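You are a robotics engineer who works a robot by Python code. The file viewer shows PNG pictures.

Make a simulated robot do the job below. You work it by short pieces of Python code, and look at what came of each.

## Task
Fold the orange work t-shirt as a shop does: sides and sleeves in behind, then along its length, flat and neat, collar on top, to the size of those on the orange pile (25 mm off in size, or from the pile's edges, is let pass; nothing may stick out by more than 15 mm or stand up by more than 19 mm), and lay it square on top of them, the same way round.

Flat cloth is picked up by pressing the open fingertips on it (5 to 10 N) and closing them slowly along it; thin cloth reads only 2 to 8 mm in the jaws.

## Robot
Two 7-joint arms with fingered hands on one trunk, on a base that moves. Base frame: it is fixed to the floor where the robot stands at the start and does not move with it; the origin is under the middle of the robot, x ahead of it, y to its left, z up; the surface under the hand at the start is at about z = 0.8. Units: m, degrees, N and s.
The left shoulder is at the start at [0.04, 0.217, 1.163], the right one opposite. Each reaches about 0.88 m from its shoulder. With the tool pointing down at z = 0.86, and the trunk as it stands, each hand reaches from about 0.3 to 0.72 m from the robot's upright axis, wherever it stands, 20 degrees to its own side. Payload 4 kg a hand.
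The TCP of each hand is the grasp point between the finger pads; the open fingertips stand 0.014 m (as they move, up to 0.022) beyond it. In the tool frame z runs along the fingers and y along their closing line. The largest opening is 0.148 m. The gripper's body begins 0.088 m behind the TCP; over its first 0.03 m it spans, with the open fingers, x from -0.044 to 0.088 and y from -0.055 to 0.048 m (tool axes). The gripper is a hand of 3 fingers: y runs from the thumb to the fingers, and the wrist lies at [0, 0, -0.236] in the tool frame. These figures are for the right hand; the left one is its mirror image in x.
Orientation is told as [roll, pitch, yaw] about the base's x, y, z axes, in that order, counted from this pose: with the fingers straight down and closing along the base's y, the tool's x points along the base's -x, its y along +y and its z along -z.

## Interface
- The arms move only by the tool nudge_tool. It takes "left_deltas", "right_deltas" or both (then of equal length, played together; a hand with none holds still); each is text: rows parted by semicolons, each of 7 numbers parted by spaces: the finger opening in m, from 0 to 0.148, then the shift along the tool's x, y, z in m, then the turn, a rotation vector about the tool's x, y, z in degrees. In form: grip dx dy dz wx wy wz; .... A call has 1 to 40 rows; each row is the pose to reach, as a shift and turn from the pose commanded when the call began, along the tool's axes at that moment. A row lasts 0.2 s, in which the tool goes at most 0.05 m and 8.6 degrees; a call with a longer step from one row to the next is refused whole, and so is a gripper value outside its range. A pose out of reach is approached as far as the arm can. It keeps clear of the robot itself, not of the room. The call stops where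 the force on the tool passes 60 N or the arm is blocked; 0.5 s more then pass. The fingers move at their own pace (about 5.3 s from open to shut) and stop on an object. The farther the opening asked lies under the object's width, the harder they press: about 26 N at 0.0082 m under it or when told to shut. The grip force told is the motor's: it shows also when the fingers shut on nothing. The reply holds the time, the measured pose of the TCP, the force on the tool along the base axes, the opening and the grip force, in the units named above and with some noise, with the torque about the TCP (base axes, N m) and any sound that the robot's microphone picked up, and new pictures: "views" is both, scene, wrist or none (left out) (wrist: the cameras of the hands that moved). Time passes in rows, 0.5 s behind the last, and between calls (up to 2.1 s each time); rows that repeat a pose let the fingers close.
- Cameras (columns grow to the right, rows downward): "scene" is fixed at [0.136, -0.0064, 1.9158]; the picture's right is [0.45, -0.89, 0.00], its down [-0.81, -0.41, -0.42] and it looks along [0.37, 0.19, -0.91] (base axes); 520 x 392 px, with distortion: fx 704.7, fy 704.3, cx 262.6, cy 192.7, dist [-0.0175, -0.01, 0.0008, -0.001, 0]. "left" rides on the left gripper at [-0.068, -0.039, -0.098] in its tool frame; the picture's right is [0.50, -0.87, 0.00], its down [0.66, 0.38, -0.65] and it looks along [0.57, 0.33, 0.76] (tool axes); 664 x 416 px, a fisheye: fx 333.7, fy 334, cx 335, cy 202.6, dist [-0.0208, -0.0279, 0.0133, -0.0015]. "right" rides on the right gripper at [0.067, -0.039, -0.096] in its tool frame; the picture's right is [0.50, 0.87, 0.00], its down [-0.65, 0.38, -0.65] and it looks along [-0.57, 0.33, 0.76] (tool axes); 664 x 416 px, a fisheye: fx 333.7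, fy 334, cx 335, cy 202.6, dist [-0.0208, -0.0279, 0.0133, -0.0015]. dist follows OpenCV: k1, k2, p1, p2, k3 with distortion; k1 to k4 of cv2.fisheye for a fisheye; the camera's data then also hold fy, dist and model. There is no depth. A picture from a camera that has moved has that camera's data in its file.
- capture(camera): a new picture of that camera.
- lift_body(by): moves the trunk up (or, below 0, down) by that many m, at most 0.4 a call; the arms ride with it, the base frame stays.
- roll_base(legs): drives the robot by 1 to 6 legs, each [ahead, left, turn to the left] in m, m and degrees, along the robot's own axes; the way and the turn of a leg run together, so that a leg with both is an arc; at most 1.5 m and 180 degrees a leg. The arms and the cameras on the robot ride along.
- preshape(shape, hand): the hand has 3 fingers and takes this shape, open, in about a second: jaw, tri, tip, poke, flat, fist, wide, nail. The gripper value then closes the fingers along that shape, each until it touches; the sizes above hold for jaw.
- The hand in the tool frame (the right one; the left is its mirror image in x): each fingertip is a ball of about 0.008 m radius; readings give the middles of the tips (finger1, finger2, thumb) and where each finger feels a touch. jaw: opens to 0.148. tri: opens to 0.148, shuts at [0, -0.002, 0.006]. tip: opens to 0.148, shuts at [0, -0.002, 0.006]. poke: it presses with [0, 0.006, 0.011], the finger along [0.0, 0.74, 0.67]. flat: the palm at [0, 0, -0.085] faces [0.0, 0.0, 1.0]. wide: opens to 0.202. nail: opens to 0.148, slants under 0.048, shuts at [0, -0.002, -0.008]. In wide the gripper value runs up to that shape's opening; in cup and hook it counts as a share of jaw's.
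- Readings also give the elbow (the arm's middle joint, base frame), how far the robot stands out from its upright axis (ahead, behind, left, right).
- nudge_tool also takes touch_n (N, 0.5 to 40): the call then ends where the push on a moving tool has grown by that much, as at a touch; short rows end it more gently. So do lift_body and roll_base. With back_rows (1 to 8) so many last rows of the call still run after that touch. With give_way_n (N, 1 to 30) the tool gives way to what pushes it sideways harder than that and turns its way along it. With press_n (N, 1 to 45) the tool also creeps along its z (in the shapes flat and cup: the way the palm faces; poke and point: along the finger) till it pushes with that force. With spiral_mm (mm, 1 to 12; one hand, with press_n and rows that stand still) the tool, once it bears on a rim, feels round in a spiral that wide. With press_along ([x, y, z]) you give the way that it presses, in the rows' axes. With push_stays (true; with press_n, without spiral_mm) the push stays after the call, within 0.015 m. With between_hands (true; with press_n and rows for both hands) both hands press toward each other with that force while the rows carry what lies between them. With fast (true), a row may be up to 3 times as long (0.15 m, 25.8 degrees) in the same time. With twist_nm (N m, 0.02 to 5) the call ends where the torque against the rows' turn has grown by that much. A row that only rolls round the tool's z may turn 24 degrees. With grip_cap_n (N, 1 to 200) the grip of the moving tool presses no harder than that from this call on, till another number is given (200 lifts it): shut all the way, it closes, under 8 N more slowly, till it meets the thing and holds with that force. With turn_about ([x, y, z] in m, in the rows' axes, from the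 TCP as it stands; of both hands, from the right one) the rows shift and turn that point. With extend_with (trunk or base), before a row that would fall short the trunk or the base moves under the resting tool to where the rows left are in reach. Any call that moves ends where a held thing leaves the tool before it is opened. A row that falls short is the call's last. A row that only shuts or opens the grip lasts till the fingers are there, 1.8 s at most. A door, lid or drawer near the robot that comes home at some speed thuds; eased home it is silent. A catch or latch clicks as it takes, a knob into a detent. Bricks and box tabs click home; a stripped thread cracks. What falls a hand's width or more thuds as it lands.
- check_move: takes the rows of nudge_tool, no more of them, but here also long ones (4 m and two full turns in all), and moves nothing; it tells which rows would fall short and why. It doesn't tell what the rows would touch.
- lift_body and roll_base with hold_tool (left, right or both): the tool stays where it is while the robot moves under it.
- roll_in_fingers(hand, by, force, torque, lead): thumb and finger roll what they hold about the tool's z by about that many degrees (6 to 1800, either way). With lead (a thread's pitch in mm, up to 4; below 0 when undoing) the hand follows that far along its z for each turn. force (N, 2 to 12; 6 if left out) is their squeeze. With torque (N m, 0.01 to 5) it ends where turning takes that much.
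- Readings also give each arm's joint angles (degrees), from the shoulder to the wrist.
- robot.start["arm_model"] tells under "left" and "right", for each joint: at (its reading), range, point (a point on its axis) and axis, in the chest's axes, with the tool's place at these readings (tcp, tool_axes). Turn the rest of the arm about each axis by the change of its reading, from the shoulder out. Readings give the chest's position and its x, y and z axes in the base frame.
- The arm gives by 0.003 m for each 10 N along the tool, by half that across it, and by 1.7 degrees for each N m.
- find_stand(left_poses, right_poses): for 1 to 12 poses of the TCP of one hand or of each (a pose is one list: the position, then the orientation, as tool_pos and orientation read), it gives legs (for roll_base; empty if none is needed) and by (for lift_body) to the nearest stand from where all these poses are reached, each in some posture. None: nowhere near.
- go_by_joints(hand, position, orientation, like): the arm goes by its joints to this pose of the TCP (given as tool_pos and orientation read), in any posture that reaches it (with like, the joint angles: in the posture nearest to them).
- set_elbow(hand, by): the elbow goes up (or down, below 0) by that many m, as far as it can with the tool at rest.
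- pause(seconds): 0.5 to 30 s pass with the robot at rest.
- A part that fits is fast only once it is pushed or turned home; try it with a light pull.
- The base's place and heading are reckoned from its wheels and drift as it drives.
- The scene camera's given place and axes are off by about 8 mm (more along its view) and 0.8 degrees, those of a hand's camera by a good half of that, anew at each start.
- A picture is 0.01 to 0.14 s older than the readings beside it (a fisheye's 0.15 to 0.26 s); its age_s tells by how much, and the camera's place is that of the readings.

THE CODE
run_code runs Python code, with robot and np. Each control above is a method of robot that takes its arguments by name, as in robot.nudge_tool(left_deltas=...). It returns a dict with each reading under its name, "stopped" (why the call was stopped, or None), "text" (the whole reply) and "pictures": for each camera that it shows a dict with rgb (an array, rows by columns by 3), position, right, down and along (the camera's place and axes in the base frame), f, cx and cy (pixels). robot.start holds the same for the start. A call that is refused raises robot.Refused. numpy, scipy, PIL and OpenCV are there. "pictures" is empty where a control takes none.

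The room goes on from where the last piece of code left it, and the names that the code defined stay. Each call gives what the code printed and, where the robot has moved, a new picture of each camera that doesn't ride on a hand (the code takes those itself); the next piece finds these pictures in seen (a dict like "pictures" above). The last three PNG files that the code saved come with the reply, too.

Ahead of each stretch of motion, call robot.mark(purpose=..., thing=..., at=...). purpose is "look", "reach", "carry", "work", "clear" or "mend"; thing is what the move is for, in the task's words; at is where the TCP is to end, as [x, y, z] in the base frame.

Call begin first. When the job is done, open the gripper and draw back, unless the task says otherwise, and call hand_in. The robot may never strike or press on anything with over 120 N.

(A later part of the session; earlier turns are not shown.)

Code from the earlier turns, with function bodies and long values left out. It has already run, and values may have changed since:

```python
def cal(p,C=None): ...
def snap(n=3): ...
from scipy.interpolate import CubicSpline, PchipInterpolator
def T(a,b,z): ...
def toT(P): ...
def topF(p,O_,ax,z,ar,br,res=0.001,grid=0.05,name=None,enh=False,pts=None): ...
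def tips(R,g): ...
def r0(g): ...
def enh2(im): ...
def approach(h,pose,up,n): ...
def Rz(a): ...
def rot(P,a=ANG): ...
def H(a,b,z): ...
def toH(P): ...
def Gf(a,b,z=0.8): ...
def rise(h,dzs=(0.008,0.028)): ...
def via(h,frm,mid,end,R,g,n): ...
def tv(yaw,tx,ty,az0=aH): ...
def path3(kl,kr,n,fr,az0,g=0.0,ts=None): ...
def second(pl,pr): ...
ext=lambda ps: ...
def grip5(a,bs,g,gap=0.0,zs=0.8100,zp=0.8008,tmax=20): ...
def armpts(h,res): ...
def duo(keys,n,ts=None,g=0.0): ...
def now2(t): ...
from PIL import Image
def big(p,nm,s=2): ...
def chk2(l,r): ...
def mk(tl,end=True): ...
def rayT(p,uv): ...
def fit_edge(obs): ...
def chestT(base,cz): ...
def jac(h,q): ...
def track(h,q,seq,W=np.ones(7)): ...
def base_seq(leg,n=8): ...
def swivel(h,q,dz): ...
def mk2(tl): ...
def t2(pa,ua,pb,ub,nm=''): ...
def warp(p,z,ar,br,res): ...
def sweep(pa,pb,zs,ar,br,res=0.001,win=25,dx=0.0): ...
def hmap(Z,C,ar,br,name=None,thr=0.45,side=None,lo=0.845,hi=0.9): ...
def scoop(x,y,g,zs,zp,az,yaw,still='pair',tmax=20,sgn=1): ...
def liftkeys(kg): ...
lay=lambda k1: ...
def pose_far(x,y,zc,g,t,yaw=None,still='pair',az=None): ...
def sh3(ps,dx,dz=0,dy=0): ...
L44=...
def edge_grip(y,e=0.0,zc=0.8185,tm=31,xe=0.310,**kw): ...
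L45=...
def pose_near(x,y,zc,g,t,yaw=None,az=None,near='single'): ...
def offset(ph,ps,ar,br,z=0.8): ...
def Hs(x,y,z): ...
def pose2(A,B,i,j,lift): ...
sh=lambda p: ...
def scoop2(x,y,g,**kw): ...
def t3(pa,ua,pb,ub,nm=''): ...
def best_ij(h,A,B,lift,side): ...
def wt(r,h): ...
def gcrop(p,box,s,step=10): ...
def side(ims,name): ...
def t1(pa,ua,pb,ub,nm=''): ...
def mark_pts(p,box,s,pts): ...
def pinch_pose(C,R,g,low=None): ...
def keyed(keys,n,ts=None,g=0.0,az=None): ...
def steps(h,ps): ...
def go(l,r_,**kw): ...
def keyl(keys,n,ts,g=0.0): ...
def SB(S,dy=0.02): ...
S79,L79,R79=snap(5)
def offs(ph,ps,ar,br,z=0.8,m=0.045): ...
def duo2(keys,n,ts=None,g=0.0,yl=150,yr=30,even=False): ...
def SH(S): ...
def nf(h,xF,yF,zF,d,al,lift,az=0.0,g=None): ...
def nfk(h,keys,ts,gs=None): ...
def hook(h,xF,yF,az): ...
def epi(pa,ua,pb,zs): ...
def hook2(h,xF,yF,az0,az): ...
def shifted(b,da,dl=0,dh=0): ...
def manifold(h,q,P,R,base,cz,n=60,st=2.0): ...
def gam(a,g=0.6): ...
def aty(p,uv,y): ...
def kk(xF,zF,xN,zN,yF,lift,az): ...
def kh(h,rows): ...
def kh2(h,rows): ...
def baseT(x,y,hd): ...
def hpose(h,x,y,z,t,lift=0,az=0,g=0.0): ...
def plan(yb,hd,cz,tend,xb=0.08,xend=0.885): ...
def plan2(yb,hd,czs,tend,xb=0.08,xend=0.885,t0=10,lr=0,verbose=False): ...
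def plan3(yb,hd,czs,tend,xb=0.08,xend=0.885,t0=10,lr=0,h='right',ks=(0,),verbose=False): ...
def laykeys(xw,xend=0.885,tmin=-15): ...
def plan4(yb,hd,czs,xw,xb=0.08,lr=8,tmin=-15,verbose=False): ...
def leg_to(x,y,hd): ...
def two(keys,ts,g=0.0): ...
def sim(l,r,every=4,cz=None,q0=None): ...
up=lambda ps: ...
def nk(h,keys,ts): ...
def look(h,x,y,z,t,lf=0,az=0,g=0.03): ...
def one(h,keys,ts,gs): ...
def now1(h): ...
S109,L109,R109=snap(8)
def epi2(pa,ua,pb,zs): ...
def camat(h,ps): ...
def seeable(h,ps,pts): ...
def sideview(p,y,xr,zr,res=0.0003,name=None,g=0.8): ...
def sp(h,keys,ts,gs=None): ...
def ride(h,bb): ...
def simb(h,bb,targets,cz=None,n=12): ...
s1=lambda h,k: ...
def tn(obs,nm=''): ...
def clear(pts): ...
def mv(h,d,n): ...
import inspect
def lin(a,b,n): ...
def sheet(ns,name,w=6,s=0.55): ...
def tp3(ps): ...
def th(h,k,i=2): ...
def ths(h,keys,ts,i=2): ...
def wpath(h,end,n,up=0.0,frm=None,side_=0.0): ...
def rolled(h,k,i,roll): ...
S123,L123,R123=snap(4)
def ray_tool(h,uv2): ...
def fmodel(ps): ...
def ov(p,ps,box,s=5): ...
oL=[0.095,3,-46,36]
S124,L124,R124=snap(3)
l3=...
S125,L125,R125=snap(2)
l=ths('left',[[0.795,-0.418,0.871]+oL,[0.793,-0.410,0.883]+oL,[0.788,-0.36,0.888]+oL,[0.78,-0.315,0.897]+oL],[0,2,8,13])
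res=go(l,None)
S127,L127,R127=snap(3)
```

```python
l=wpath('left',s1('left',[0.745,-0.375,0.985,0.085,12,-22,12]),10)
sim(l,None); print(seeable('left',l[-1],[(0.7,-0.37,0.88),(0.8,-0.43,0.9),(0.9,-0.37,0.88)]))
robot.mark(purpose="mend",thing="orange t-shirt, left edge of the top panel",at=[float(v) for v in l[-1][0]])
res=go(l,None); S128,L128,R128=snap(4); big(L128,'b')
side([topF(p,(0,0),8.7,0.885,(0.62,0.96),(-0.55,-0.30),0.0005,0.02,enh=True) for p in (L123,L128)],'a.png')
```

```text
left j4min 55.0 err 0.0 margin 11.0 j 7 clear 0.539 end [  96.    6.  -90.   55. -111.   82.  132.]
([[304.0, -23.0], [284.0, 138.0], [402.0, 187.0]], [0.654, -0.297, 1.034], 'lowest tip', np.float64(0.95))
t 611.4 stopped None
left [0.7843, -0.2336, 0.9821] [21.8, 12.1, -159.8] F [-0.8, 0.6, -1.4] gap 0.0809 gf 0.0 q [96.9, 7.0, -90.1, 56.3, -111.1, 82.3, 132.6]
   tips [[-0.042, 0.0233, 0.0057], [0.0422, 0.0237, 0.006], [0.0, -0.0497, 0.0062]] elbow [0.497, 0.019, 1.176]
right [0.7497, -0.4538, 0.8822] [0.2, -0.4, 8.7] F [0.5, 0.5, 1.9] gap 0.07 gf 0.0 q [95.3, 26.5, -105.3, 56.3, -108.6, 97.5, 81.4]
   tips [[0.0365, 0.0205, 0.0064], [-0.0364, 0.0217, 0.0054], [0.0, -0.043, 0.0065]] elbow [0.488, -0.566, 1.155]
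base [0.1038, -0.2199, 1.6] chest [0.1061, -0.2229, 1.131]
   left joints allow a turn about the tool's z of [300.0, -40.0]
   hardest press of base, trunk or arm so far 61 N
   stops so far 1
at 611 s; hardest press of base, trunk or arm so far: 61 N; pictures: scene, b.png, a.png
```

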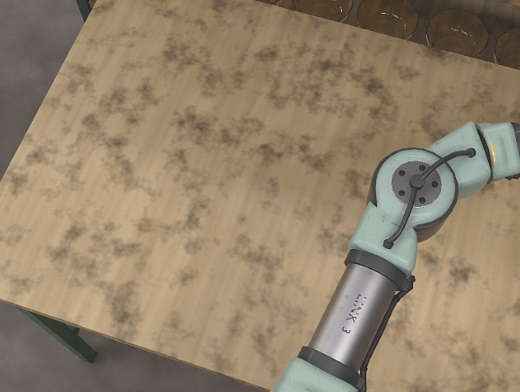

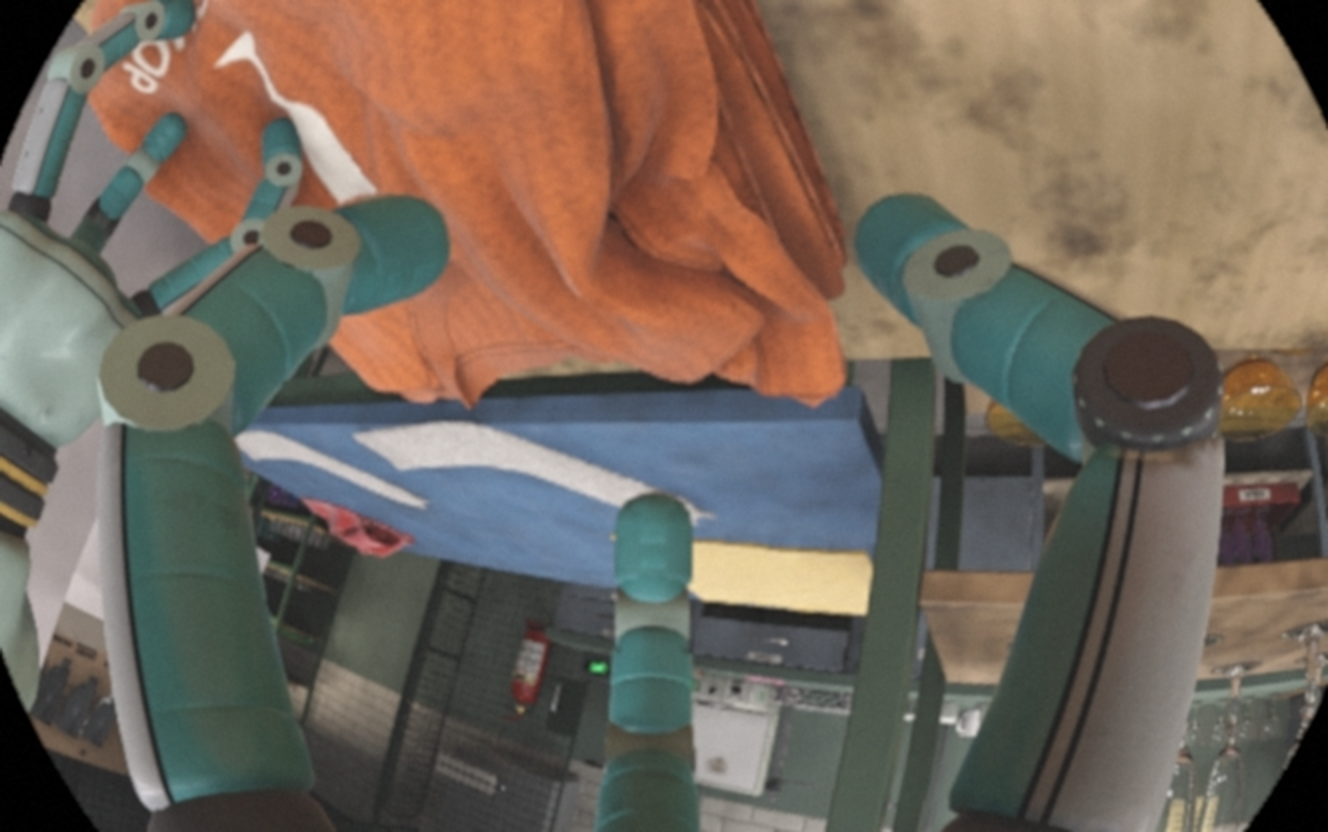

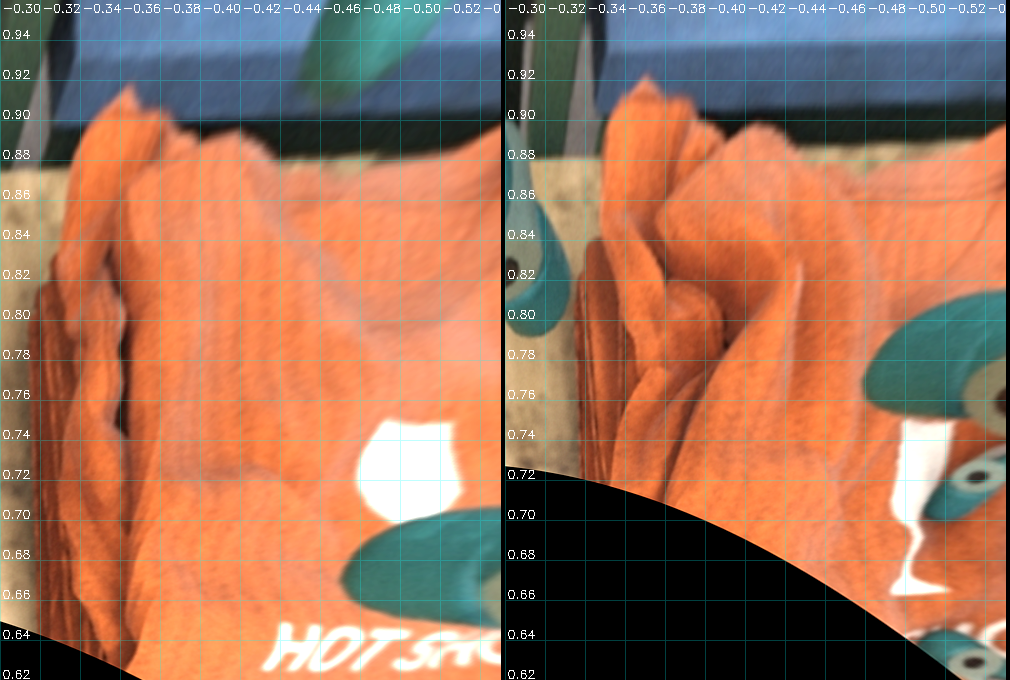

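```python
print(toT(cal(L127)['position']),toT(cal(L128)['position']))
for nm,a,b in (('apex',(467,107),(585,298)),('dark',(570,25),(612,212)),('shoulder',(700,245),(762,315)),('hem tip',(730,362),(815,406)),('near roll end',(700,45),(700,177)),('flap kink',(672,112),(722,262)),('collar end',(600,268),(680,382)),('hem mid',(665,310),(752,392)),('pile corner',(822,255),(838,295))):
    tn([(L127,a),(L128,b)],nm)
side([gcrop(L127,(200,0,440,200),4),gcrop(L128,(230,20,440,220),4)],'a.png')
ar,br=(0.70,0.95),(-0.52,-0.33)
Z,C=sweep(L127,L128,np.arange(0.845,0.925,0.001),ar,br,win=15)
hmap(Z,C,ar,br,'b.png',thr=0.4,side=topF(L128,(0,0),8.7,0.89,ar,br,0.001,0.02),lo=0.85,hi=0.92)
```

```text
[ 0.69308133 -0.30481186  0.97062379] [ 0.65318273 -0.29521976  1.03454443]
apex [ 0.793 -0.417  0.913] 5.4
dark [ 0.789 -0.413  0.88 ] 2.2
shoulder [ 0.853 -0.376  0.882] 0.0
hem tip [ 0.942 -0.373  0.874] 1.5
near roll end [ 0.787 -0.38   0.872] 0.2
flap kink [ 0.806 -0.379  0.887] 13.5
collar end [ 0.904 -0.429  0.883] 3.5
hem mid [ 0.921 -0.401  0.877] 0.9
pile corner [ 0.921 -0.363  0.819] 0.5
at 611 s; hardest press of base, trunk or arm so far: 61 N; pictures: a.png, b.png
```

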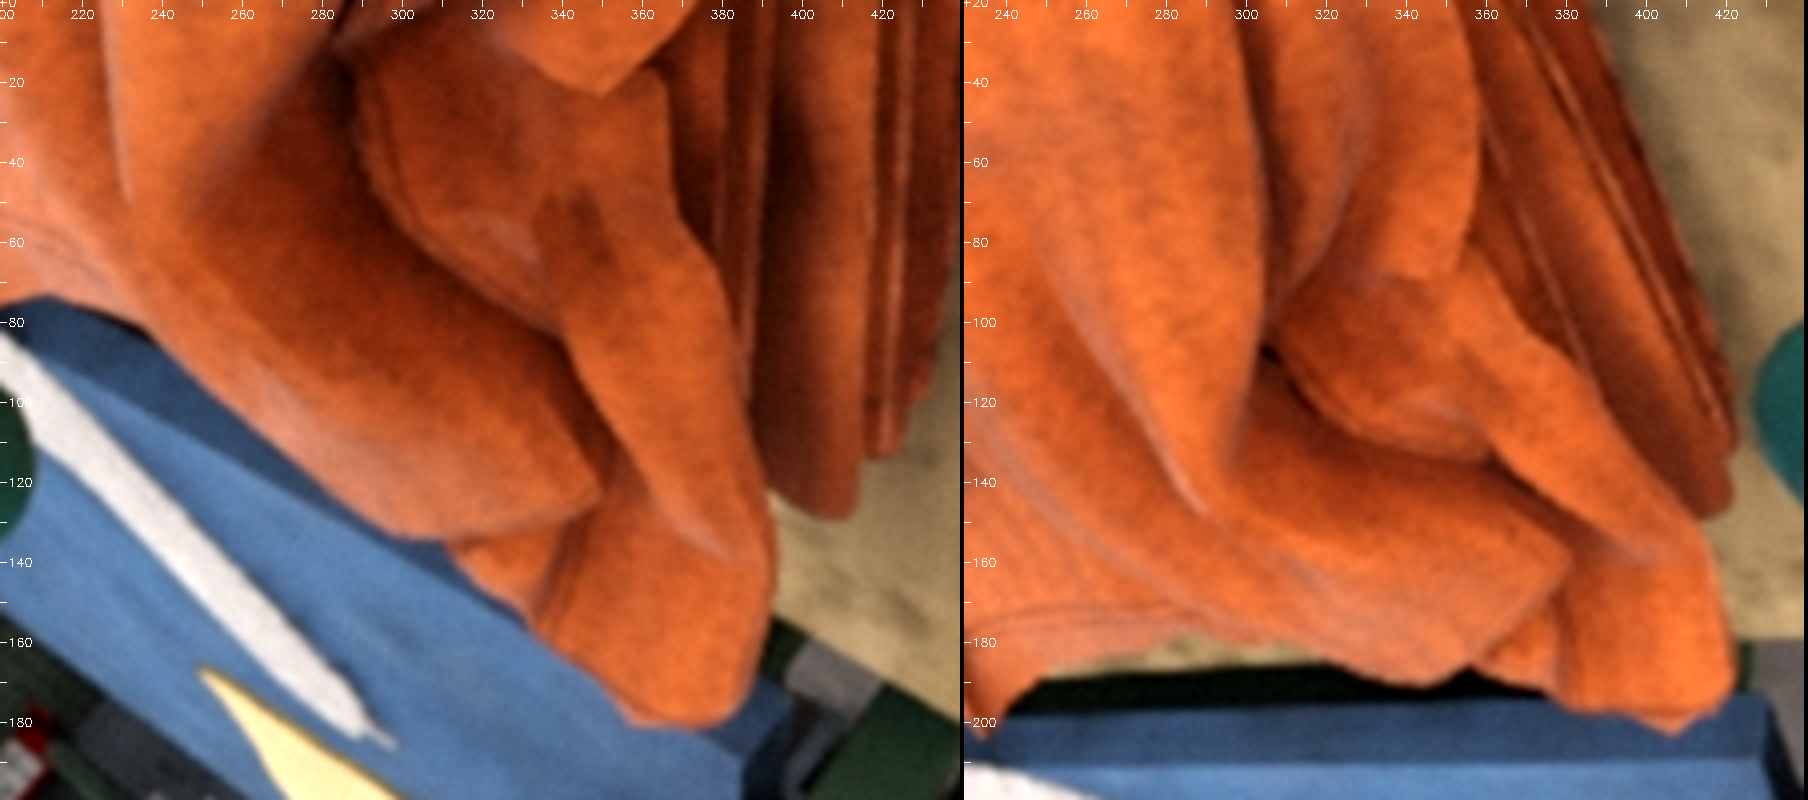

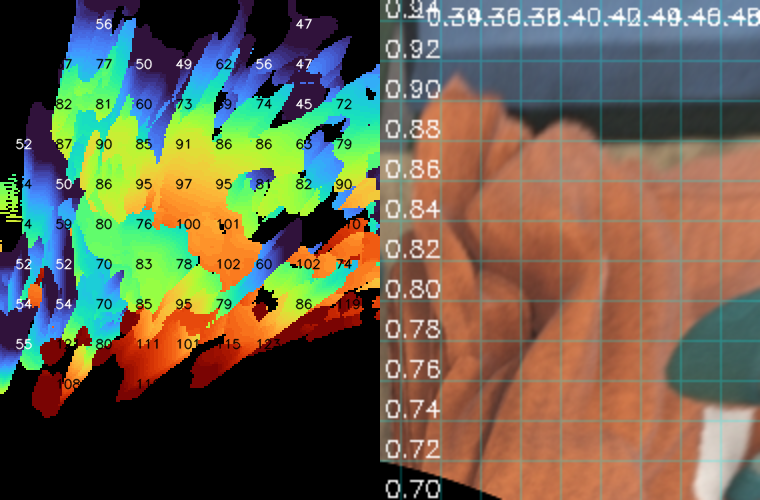

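```python
def cp(h,k,g=None):
    "pose with the middle of the three tips at T(k[:3]); k[3:]=d,alpha,lift,az"
    P,R,g_=s1(h,[0,0,0]+list(k[3:])); return (T(*k[:3])-tips(R,g_).mean(0),R,g_ if g is None else g)
def cps(h,keys,ts,gs=None): return [cp(h,k,None if gs is None else (gs if np.isscalar(gs) else gs[n])) for n,k in enumerate(PchipInterpolator(ts,np.array(keys,float))(np.arange(1,ts[-1]+1)))]
oP=[0.052,12,-34,20]
l=wpath('left',cp('left',[0.778,-0.402,0.932]+oP),7)+cps('left',[[0.778,-0.402,0.932]+oP,[0.789,-0.417,0.902]+oP],[0,4])
sim(l,None); print(tp3(l[-1]).round(3),steps('left',l))
robot.mark(purpose="mend",thing="orange t-shirt, left edge of the top panel",at=[float(v) for v in l[-1][0]])
res=go(l,None); S129,L129,R129=snap(3); big(L129,'b')
```

```text
left j4min 33.0 err 0.0 margin 18.0 j 2 clear 0.508 end [  85.   -5.  -83.   33. -110.   64.  132.]
[[ 0.816 -0.421  0.916]
 [ 0.768 -0.438  0.905]
 [ 0.784 -0.392  0.886]] (np.float64(0.0133), np.float64(2.3))
t 614.4 stopped None
left [0.8405, -0.2896, 0.9069] [34.0, 12.2, -151.6] F [-1.3, 0.1, -0.3] gap 0.0426 gf 0.1 q [85.3, -3.4, -83.3, 36.1, -111.2, 63.8, 133.5]
   tips [[-0.0267, 0.0144, 0.0059], [0.0242, 0.0155, 0.0052], [0.0007, -0.029, 0.0058]] elbow [0.497, -0.047, 1.105]
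right [0.7497, -0.4538, 0.8823] [0.3, -0.4, 8.7] F [0.8, 0.8, 2.0] gap 0.0697 gf 0.1 q [95.3, 26.6, -105.3, 56.4, -108.6, 97.5, 81.5]
   tips [[0.0365, 0.0205, 0.0064], [-0.037, 0.0206, 0.0061], [0.0, -0.043, 0.0065]] elbow [0.488, -0.566, 1.155]
base [0.1038, -0.2199, 1.6] chest [0.1061, -0.2231, 1.131]
   left joints allow a turn about the tool's z of [300.0, -40.0]
   hardest press of base, trunk or arm so far 61 N
   stops so far 1
at 615 s; hardest press of base, trunk or arm so far: 61 N; pictures: scene, b.png
```

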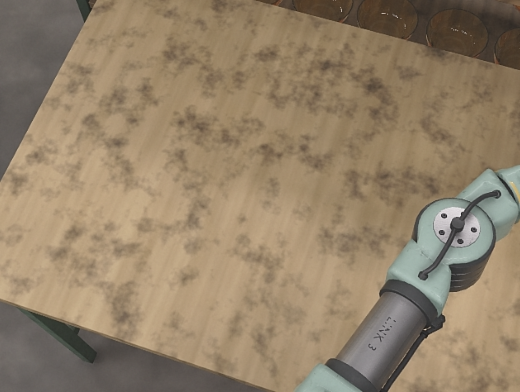

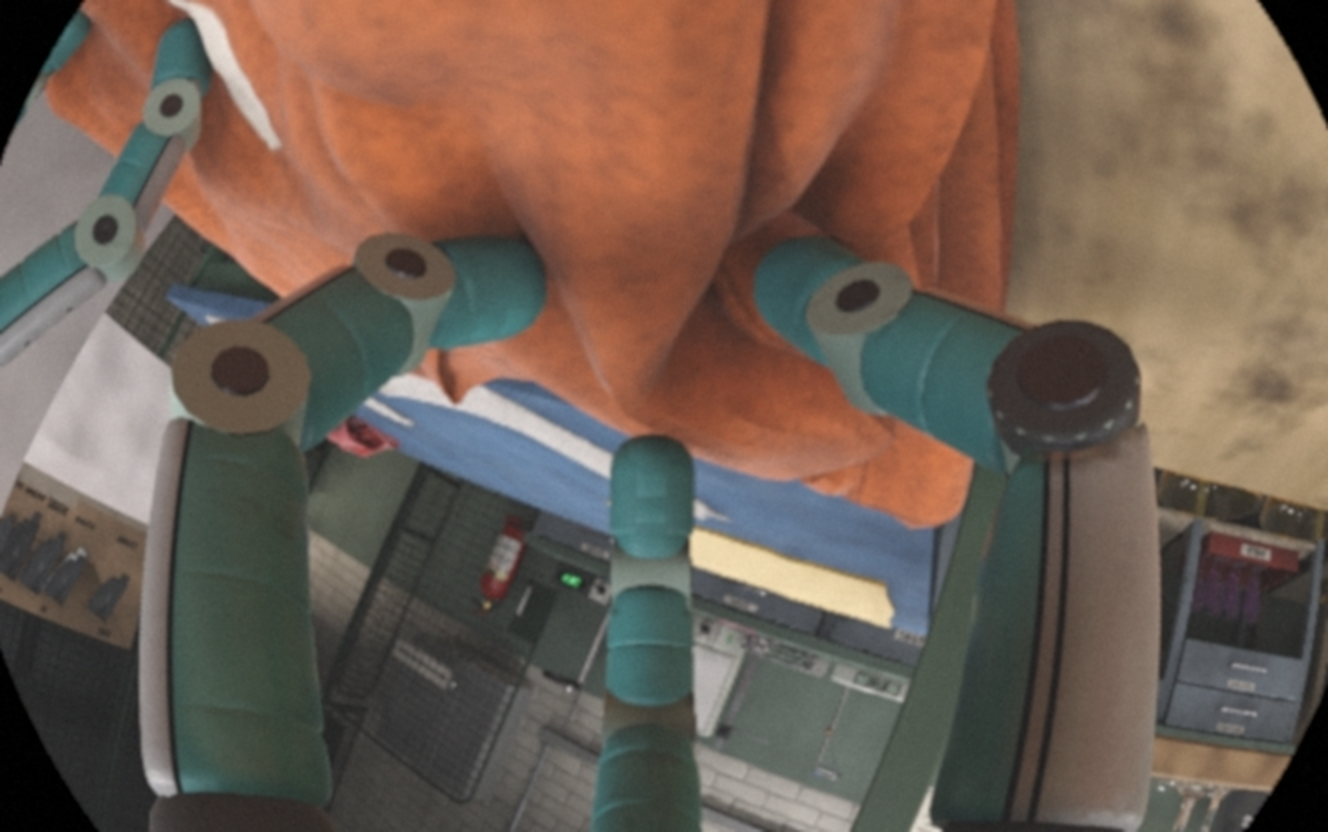

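```python
l=cps('left',[[0.789,-0.417,0.902]+oP,[0.787,-0.417,0.903]+oP],[0,8],0.0)
res=go(l,None,grip_cap_n=6,quiet=True); print(res['left_finger_gap'],res['left_gripper_force'],res['left_ft_force'])
S130,L130,R130=snap(2); big(L130,'a')
l=cps('left',[[0.787,-0.417,0.903]+oP,[0.789,-0.395,0.902,0.052,12,-37,20],[0.791,-0.378,0.896,0.052,12,-40,20]],[0,4,8],0.0)
res=go(l,None); S131,L131,R131=snap(3); big(L131,'b'); big(R131,'c')
```

```text
0.0 6.0 [-0.4, 0.7, -0.8]
t 622.6 stopped None
left [0.8344, -0.2503, 0.9015] [39.9, 12.2, -151.8] F [-1.5, -1.4, -0.7] gap 0.0 gf 5.8 q [81.6, 8.2, -80.8, 52.1, -111.9, 58.1, 137.9]
   tips [[-0.0113, 0.0088, 0.0081], [0.0059, 0.0042, 0.007], [-0.0003, -0.0041, 0.0069]] elbow [0.496, 0.028, 1.0829]
right [0.7497, -0.4537, 0.8824] [0.3, -0.5, 8.7] F [0.5, 1.7, 2.3] gap 0.07 gf 0.2 q [95.3, 26.6, -105.3, 56.3, -108.6, 97.5, 81.5]
   tips [[0.0372, 0.0214, 0.0062], [-0.0375, 0.0222, 0.0063], [0.0, -0.043, 0.0065]] elbow [0.488, -0.566, 1.155]
base [0.1038, -0.2199, 1.6] chest [0.1061, -0.223, 1.131]
   left joints allow a turn about the tool's z of [310.0, -40.0]
   hardest press of base, trunk or arm so far 61 N
   stops so far 1
at 623 s; hardest press of base, trunk or arm so far: 61 N; pictures: scene, a.png, b.png, c.png
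```

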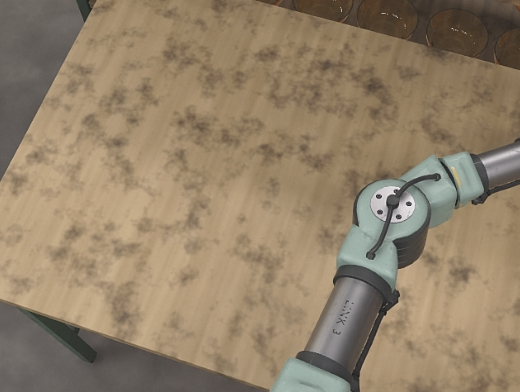

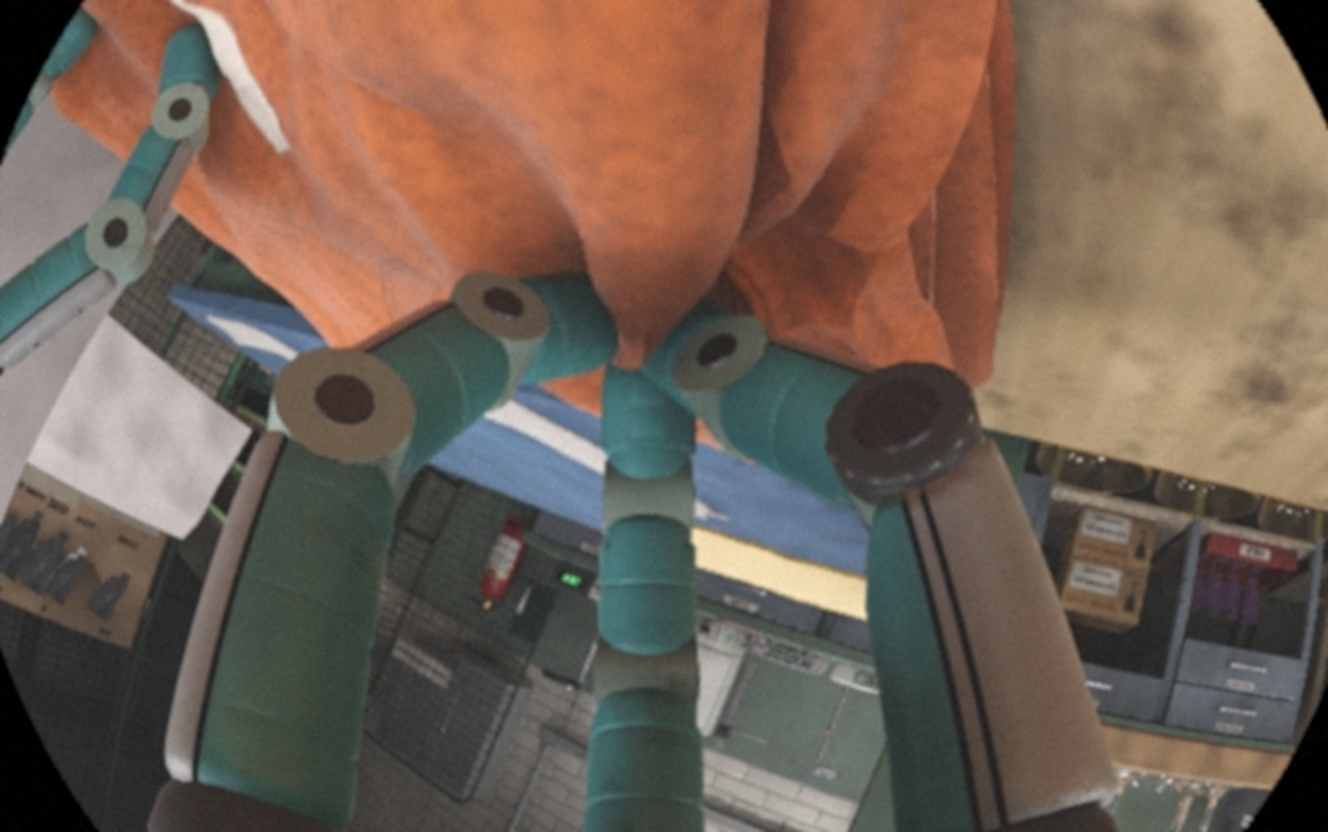

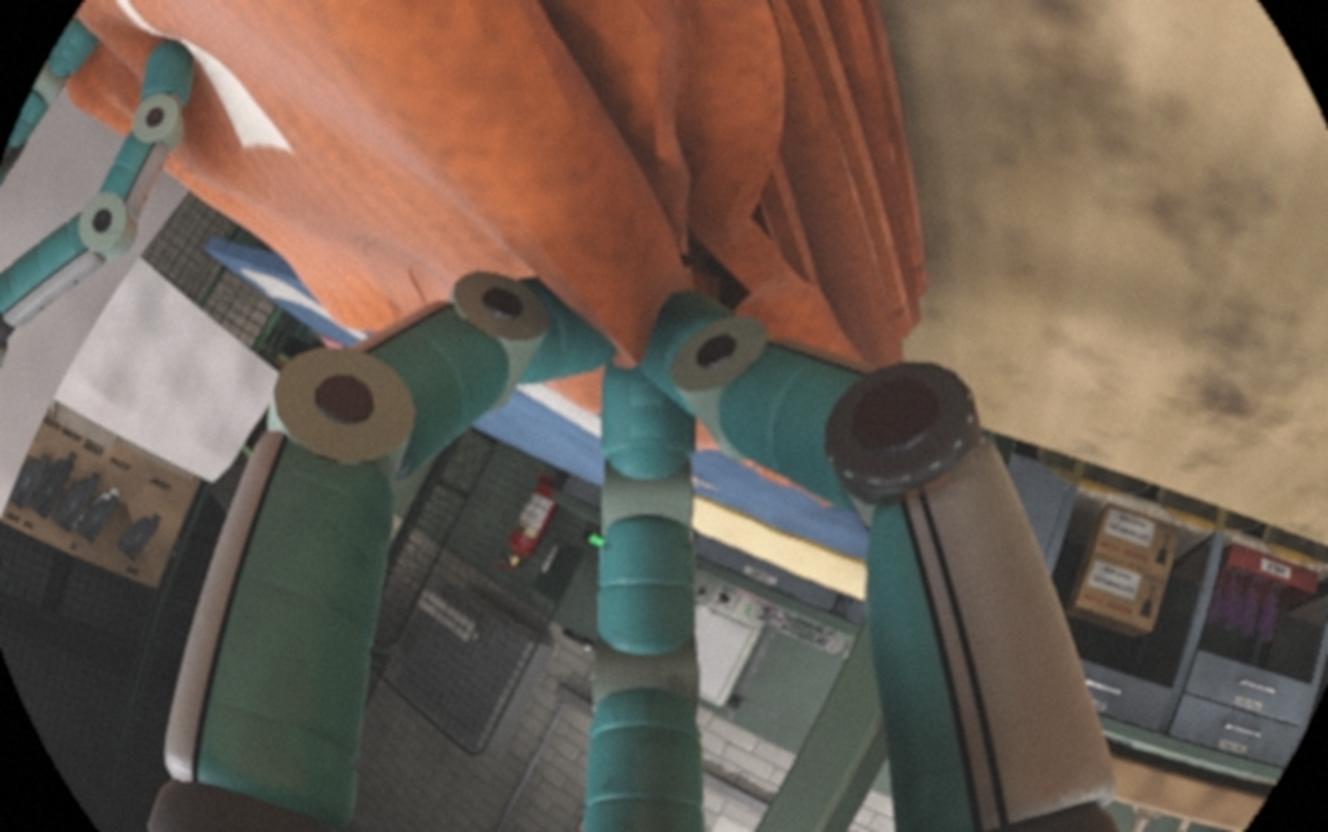

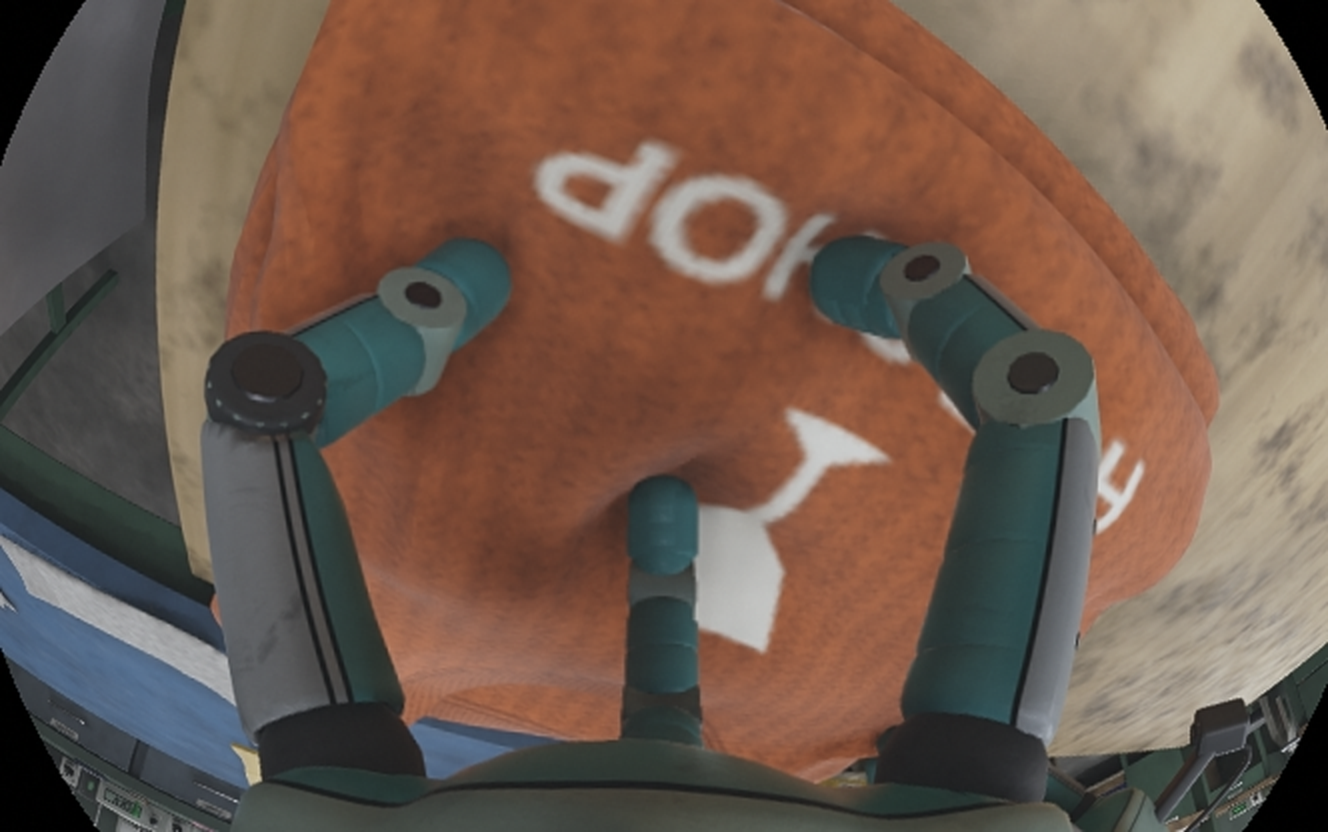

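```python
oQ=[0.052,12,-40,20]
l=cps('left',[[0.791,-0.378,0.896]+oQ,[0.791,-0.368,0.892]+oQ,[0.790,-0.345,0.888]+oQ,[0.778,-0.32,0.915]+oQ],[0,3,7,11],[0.012,0.018,0.024,0.03,0.036,0.042,0.047,0.052,0.057,0.062,0.067])
l+=wpath('left',s1('left',[0.69,-0.33,0.99,0.10,0,-25,5]),9,frm=l[-1])
sim(l,None); print(steps('left',l))
robot.mark(purpose="clear",thing="orange t-shirt",at=[float(v) for v in l[-1][0]])
res=go(l,None); S132,L132,R132=snap(4); big(L132,'b')
side([topF(p,(0,0),8.7,0.875,(0.60,0.96),(-0.55,-0.30),0.0005,0.02,enh=True) for p in (L123,L132)],'a.png')
```

```text
left j4min 50.0 err 0.0 margin 30.0 j 2 clear 0.57 end [  95.   17.  -87.   65. -101.   88.  124.]
(np.float64(0.0153), np.float64(3.23))
t 628.2 stopped None
left [0.7228, -0.1912, 0.9845] [24.9, 0.0, -166.6] F [-0.8, -0.2, -0.6] gap 0.0966 gf 0.0 q [95.6, 18.2, -86.7, 67.3, -101.3, 88.9, 124.2]
   tips [[-0.0486, 0.0293, 0.0066], [0.0488, 0.0279, 0.0065], [-0.0005, -0.0572, 0.0056]] elbow [0.486, 0.09, 1.168]
right [0.7496, -0.4535, 0.8823] [0.2, -0.4, 8.7] F [0.5, 0.3, 2.2] gap 0.0692 gf 0.0 q [95.3, 26.5, -105.3, 56.2, -108.6, 97.5, 81.4]
   tips [[0.037, 0.021, 0.0059], [-0.0366, 0.0208, 0.0057], [0.0, -0.043, 0.0065]] elbow [0.488, -0.566, 1.155]
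base [0.1038, -0.2199, 1.6] chest [0.106, -0.2225, 1.131]
   left joints allow a turn about the tool's z of [290.0, -50.0]
   hardest press of base, trunk or arm so far 61 N
   stops so far 1
at 628 s; hardest press of base, trunk or arm so far: 61 N; pictures: scene, b.png, a.png
```

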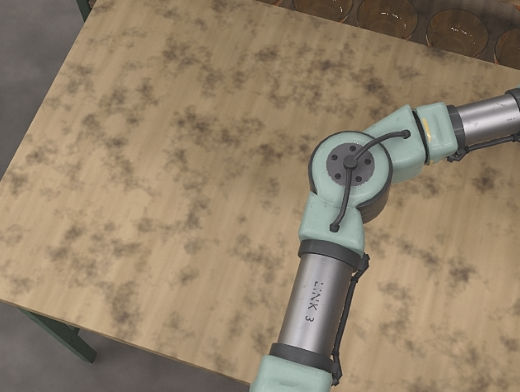

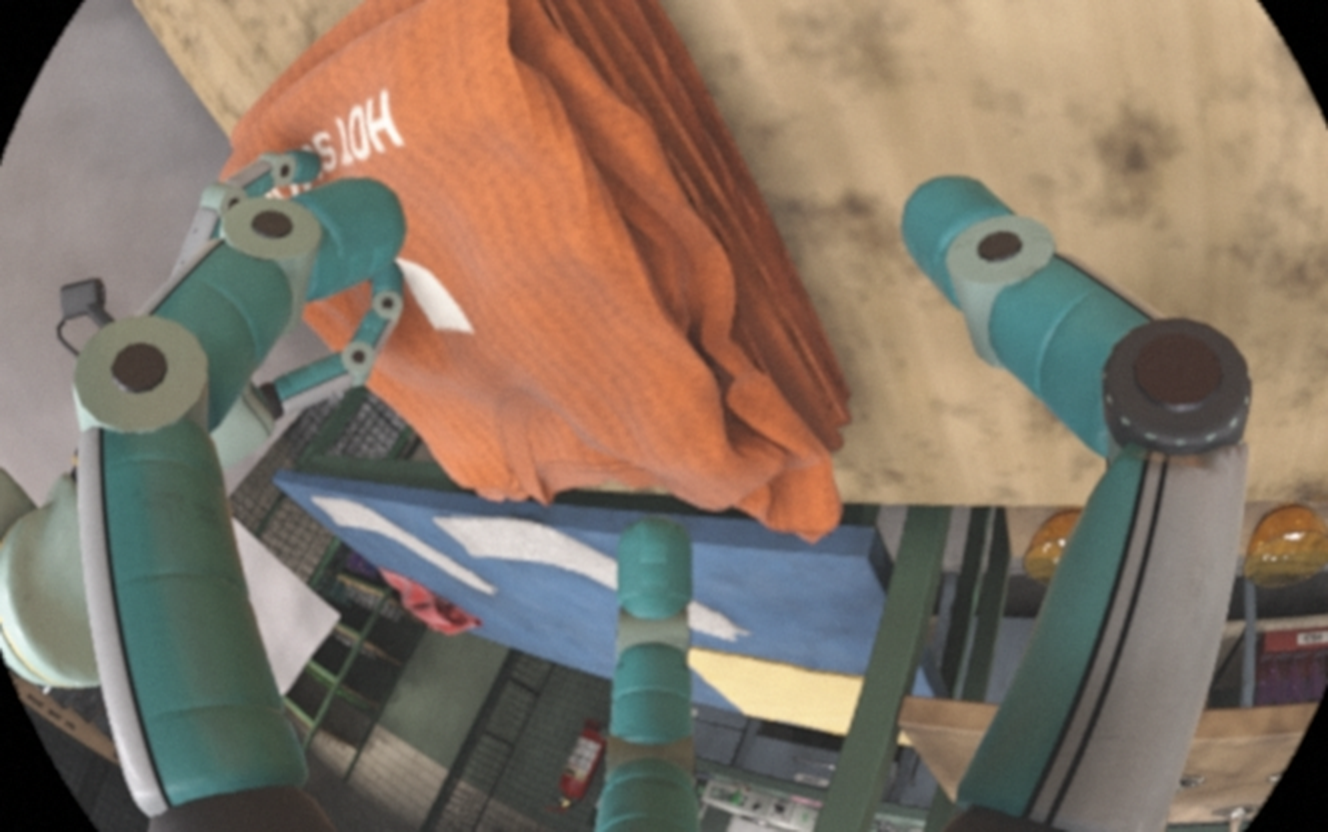

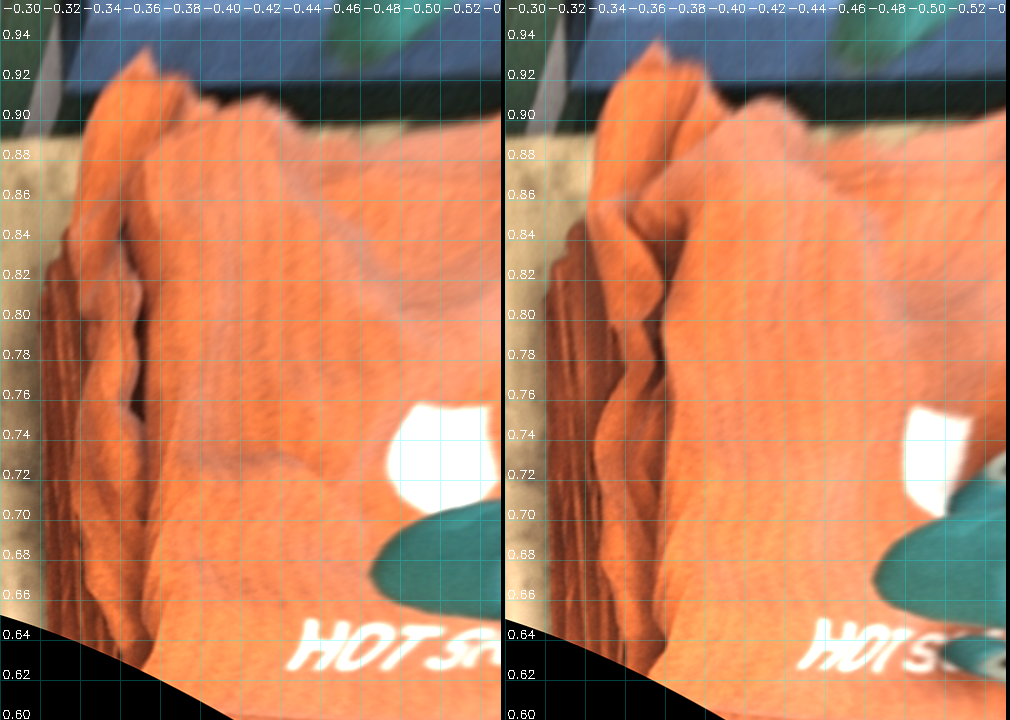

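```python
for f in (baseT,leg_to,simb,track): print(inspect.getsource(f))
print(leg_to(0.066,-0.233,25))
a=topF(L109,(0,0),8.7,0.86,(0.54,0.98),(-0.70,-0.29),0.001,0.05)
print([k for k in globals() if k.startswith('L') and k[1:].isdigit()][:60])
```

```text
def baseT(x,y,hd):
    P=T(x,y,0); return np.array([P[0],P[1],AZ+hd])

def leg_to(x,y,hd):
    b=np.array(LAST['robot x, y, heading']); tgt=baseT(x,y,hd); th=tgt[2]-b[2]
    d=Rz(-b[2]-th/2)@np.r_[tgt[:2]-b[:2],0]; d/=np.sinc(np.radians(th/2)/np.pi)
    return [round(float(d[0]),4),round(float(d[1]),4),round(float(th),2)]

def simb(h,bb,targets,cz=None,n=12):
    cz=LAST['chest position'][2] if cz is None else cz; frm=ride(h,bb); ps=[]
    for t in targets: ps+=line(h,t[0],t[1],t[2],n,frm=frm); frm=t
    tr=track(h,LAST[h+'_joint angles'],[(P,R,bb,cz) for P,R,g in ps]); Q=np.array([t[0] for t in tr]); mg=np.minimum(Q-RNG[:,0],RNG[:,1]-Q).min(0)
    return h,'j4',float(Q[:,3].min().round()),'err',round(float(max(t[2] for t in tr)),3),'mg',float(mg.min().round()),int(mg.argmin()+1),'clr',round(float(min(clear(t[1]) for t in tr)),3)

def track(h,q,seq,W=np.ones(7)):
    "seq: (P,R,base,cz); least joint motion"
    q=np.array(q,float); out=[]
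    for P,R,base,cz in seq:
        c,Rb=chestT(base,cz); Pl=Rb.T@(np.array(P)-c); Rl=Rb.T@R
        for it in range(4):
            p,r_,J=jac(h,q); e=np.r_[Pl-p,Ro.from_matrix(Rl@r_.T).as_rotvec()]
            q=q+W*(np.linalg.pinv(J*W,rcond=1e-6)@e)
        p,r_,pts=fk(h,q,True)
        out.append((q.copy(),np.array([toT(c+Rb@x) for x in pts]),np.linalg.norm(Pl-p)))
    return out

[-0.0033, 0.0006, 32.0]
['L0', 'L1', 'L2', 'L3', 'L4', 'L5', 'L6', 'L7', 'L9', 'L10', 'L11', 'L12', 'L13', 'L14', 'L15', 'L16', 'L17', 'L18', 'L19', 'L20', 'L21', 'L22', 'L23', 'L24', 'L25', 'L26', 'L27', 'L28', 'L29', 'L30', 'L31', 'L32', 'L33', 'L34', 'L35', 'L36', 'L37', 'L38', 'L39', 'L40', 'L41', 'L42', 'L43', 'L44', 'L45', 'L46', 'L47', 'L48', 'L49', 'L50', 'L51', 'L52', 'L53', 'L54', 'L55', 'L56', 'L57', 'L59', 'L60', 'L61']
at 628 s; hardest press of base, trunk or arm so far: 61 N; pictures: none, as the robot has not moved
```

```python
c=[]
for k,p in list(globals().items()):
    if len(k)>1 and k[0] in 'LR' and k[1:].isdigit() and isinstance(p,dict) and 'along' in p:
        al=toT(np.array(p['along'])); c.append((round(al[0],2),k,toT(np.array(p['position'])).round(2).tolist()))
c.sort(); print(c[:16])
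ks=[x[1] for x in c[:6]]
ims=[np.clip(globals()[k]['rgb'],0,255).astype(np.uint8) for k in ks]
Image.fromarray(np.vstack([np.hstack(ims[i:i+2]) for i in (0,2,4)])).save('a.png'); print(robot.start['stands out'])
```

```text
[(np.float64(-0.77), 'L43', [0.72, 0.24, 0.92]), (np.float64(-0.67), 'R18', [0.78, -0.06, 0.94]), (np.float64(-0.67), 'R27', [0.59, -0.22, 0.92]), (np.float64(-0.65), 'L44', [0.44, 0.28, 0.99]), (np.float64(-0.65), 'L45', [0.39, 0.29, 0.92]), (np.float64(-0.61), 'L18', [0.59, 0.46, 0.89]), (np.float64(-0.6), 'L47', [0.53, 0.28, 1.15]), (np.float64(-0.6), 'L48', [0.7, 0.28, 1.15]), (np.float64(-0.59), 'L21', [0.6, 0.32, 0.92]), (np.float64(-0.58), 'R19', [0.79, -0.1, 1.01]), (np.float64(-0.57), 'L50', [0.45, 0.2, 0.99]), (np.float64(-0.56), 'R28', [0.73, -0.02, 0.99]), (np.float64(-0.56), 'R29', [0.72, -0.02, 0.92]), (np.float64(-0.55), 'R30', [0.71, -0.17, 1.3]), (np.float64(-0.51), 'L0', [0.45, 0.19, 1.14]), (np.float64(-0.51), 'L42', [0.32, 0.24, 1.32])]
[0.53, 0.28, 0.6, 0.36]
at 628 s; hardest press of base, trunk or arm so far: 61 N; pictures: a.png
```

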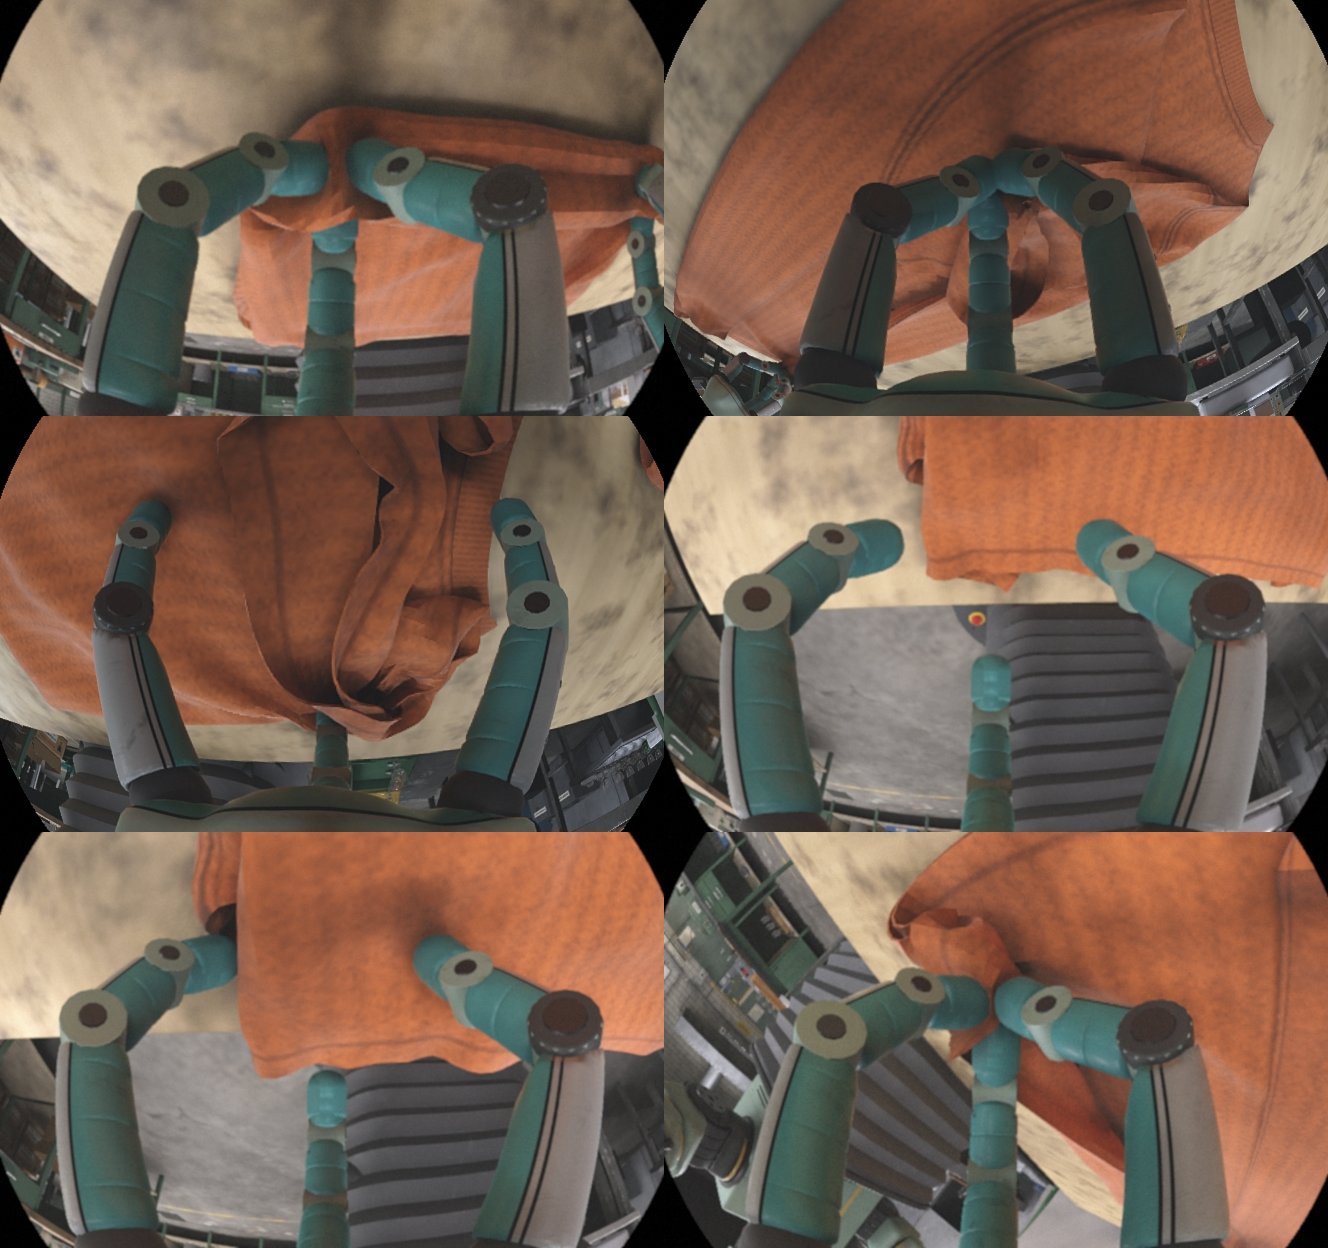

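```python
def base_of(S):
    s0=robot.start['pictures']['scene']; a0=np.degrees(np.arctan2(s0['right'][1],s0['right'][0])); a=np.degrees(np.arctan2(S['right'][1],S['right'][0]))
    hd=a-a0; p=np.array(S['position'])-Rz(hd)@np.array(s0['position']); return p,hd
for n in (44,45,18,47,132):
    print(n,base_of(globals()[f'S{n}']))
def robtop(p,S,z,res=0.001):
    b,hd=base_of(S); return topF(p,b[:2],hd,z,(-0.05,0.35),(-0.3,0.3),res,0.05,enh=True)
side([gcrop(L44,(280,170,560,416),3),gcrop(L45,(280,170,560,416),3)],'a.png')
side([gcrop(S79,(0,280,330,392),4)],'b.png')
```

```text
44 (array([-1.e-04, -1.e-04,  0.e+00]), np.float64(0.0))
45 (array([-1.e-04, -1.e-04,  0.e+00]), np.float64(0.0))
18 (array([0., 0., 0.]), np.float64(0.0))
47 (array([-1.e-04, -1.e-04,  0.e+00]), np.float64(0.0))
132 (array([-1.e-04, -1.e-04,  0.e+00]), np.float64(0.0))
at 628 s; hardest press of base, trunk or arm so far: 61 N; pictures: a.png, b.png
```

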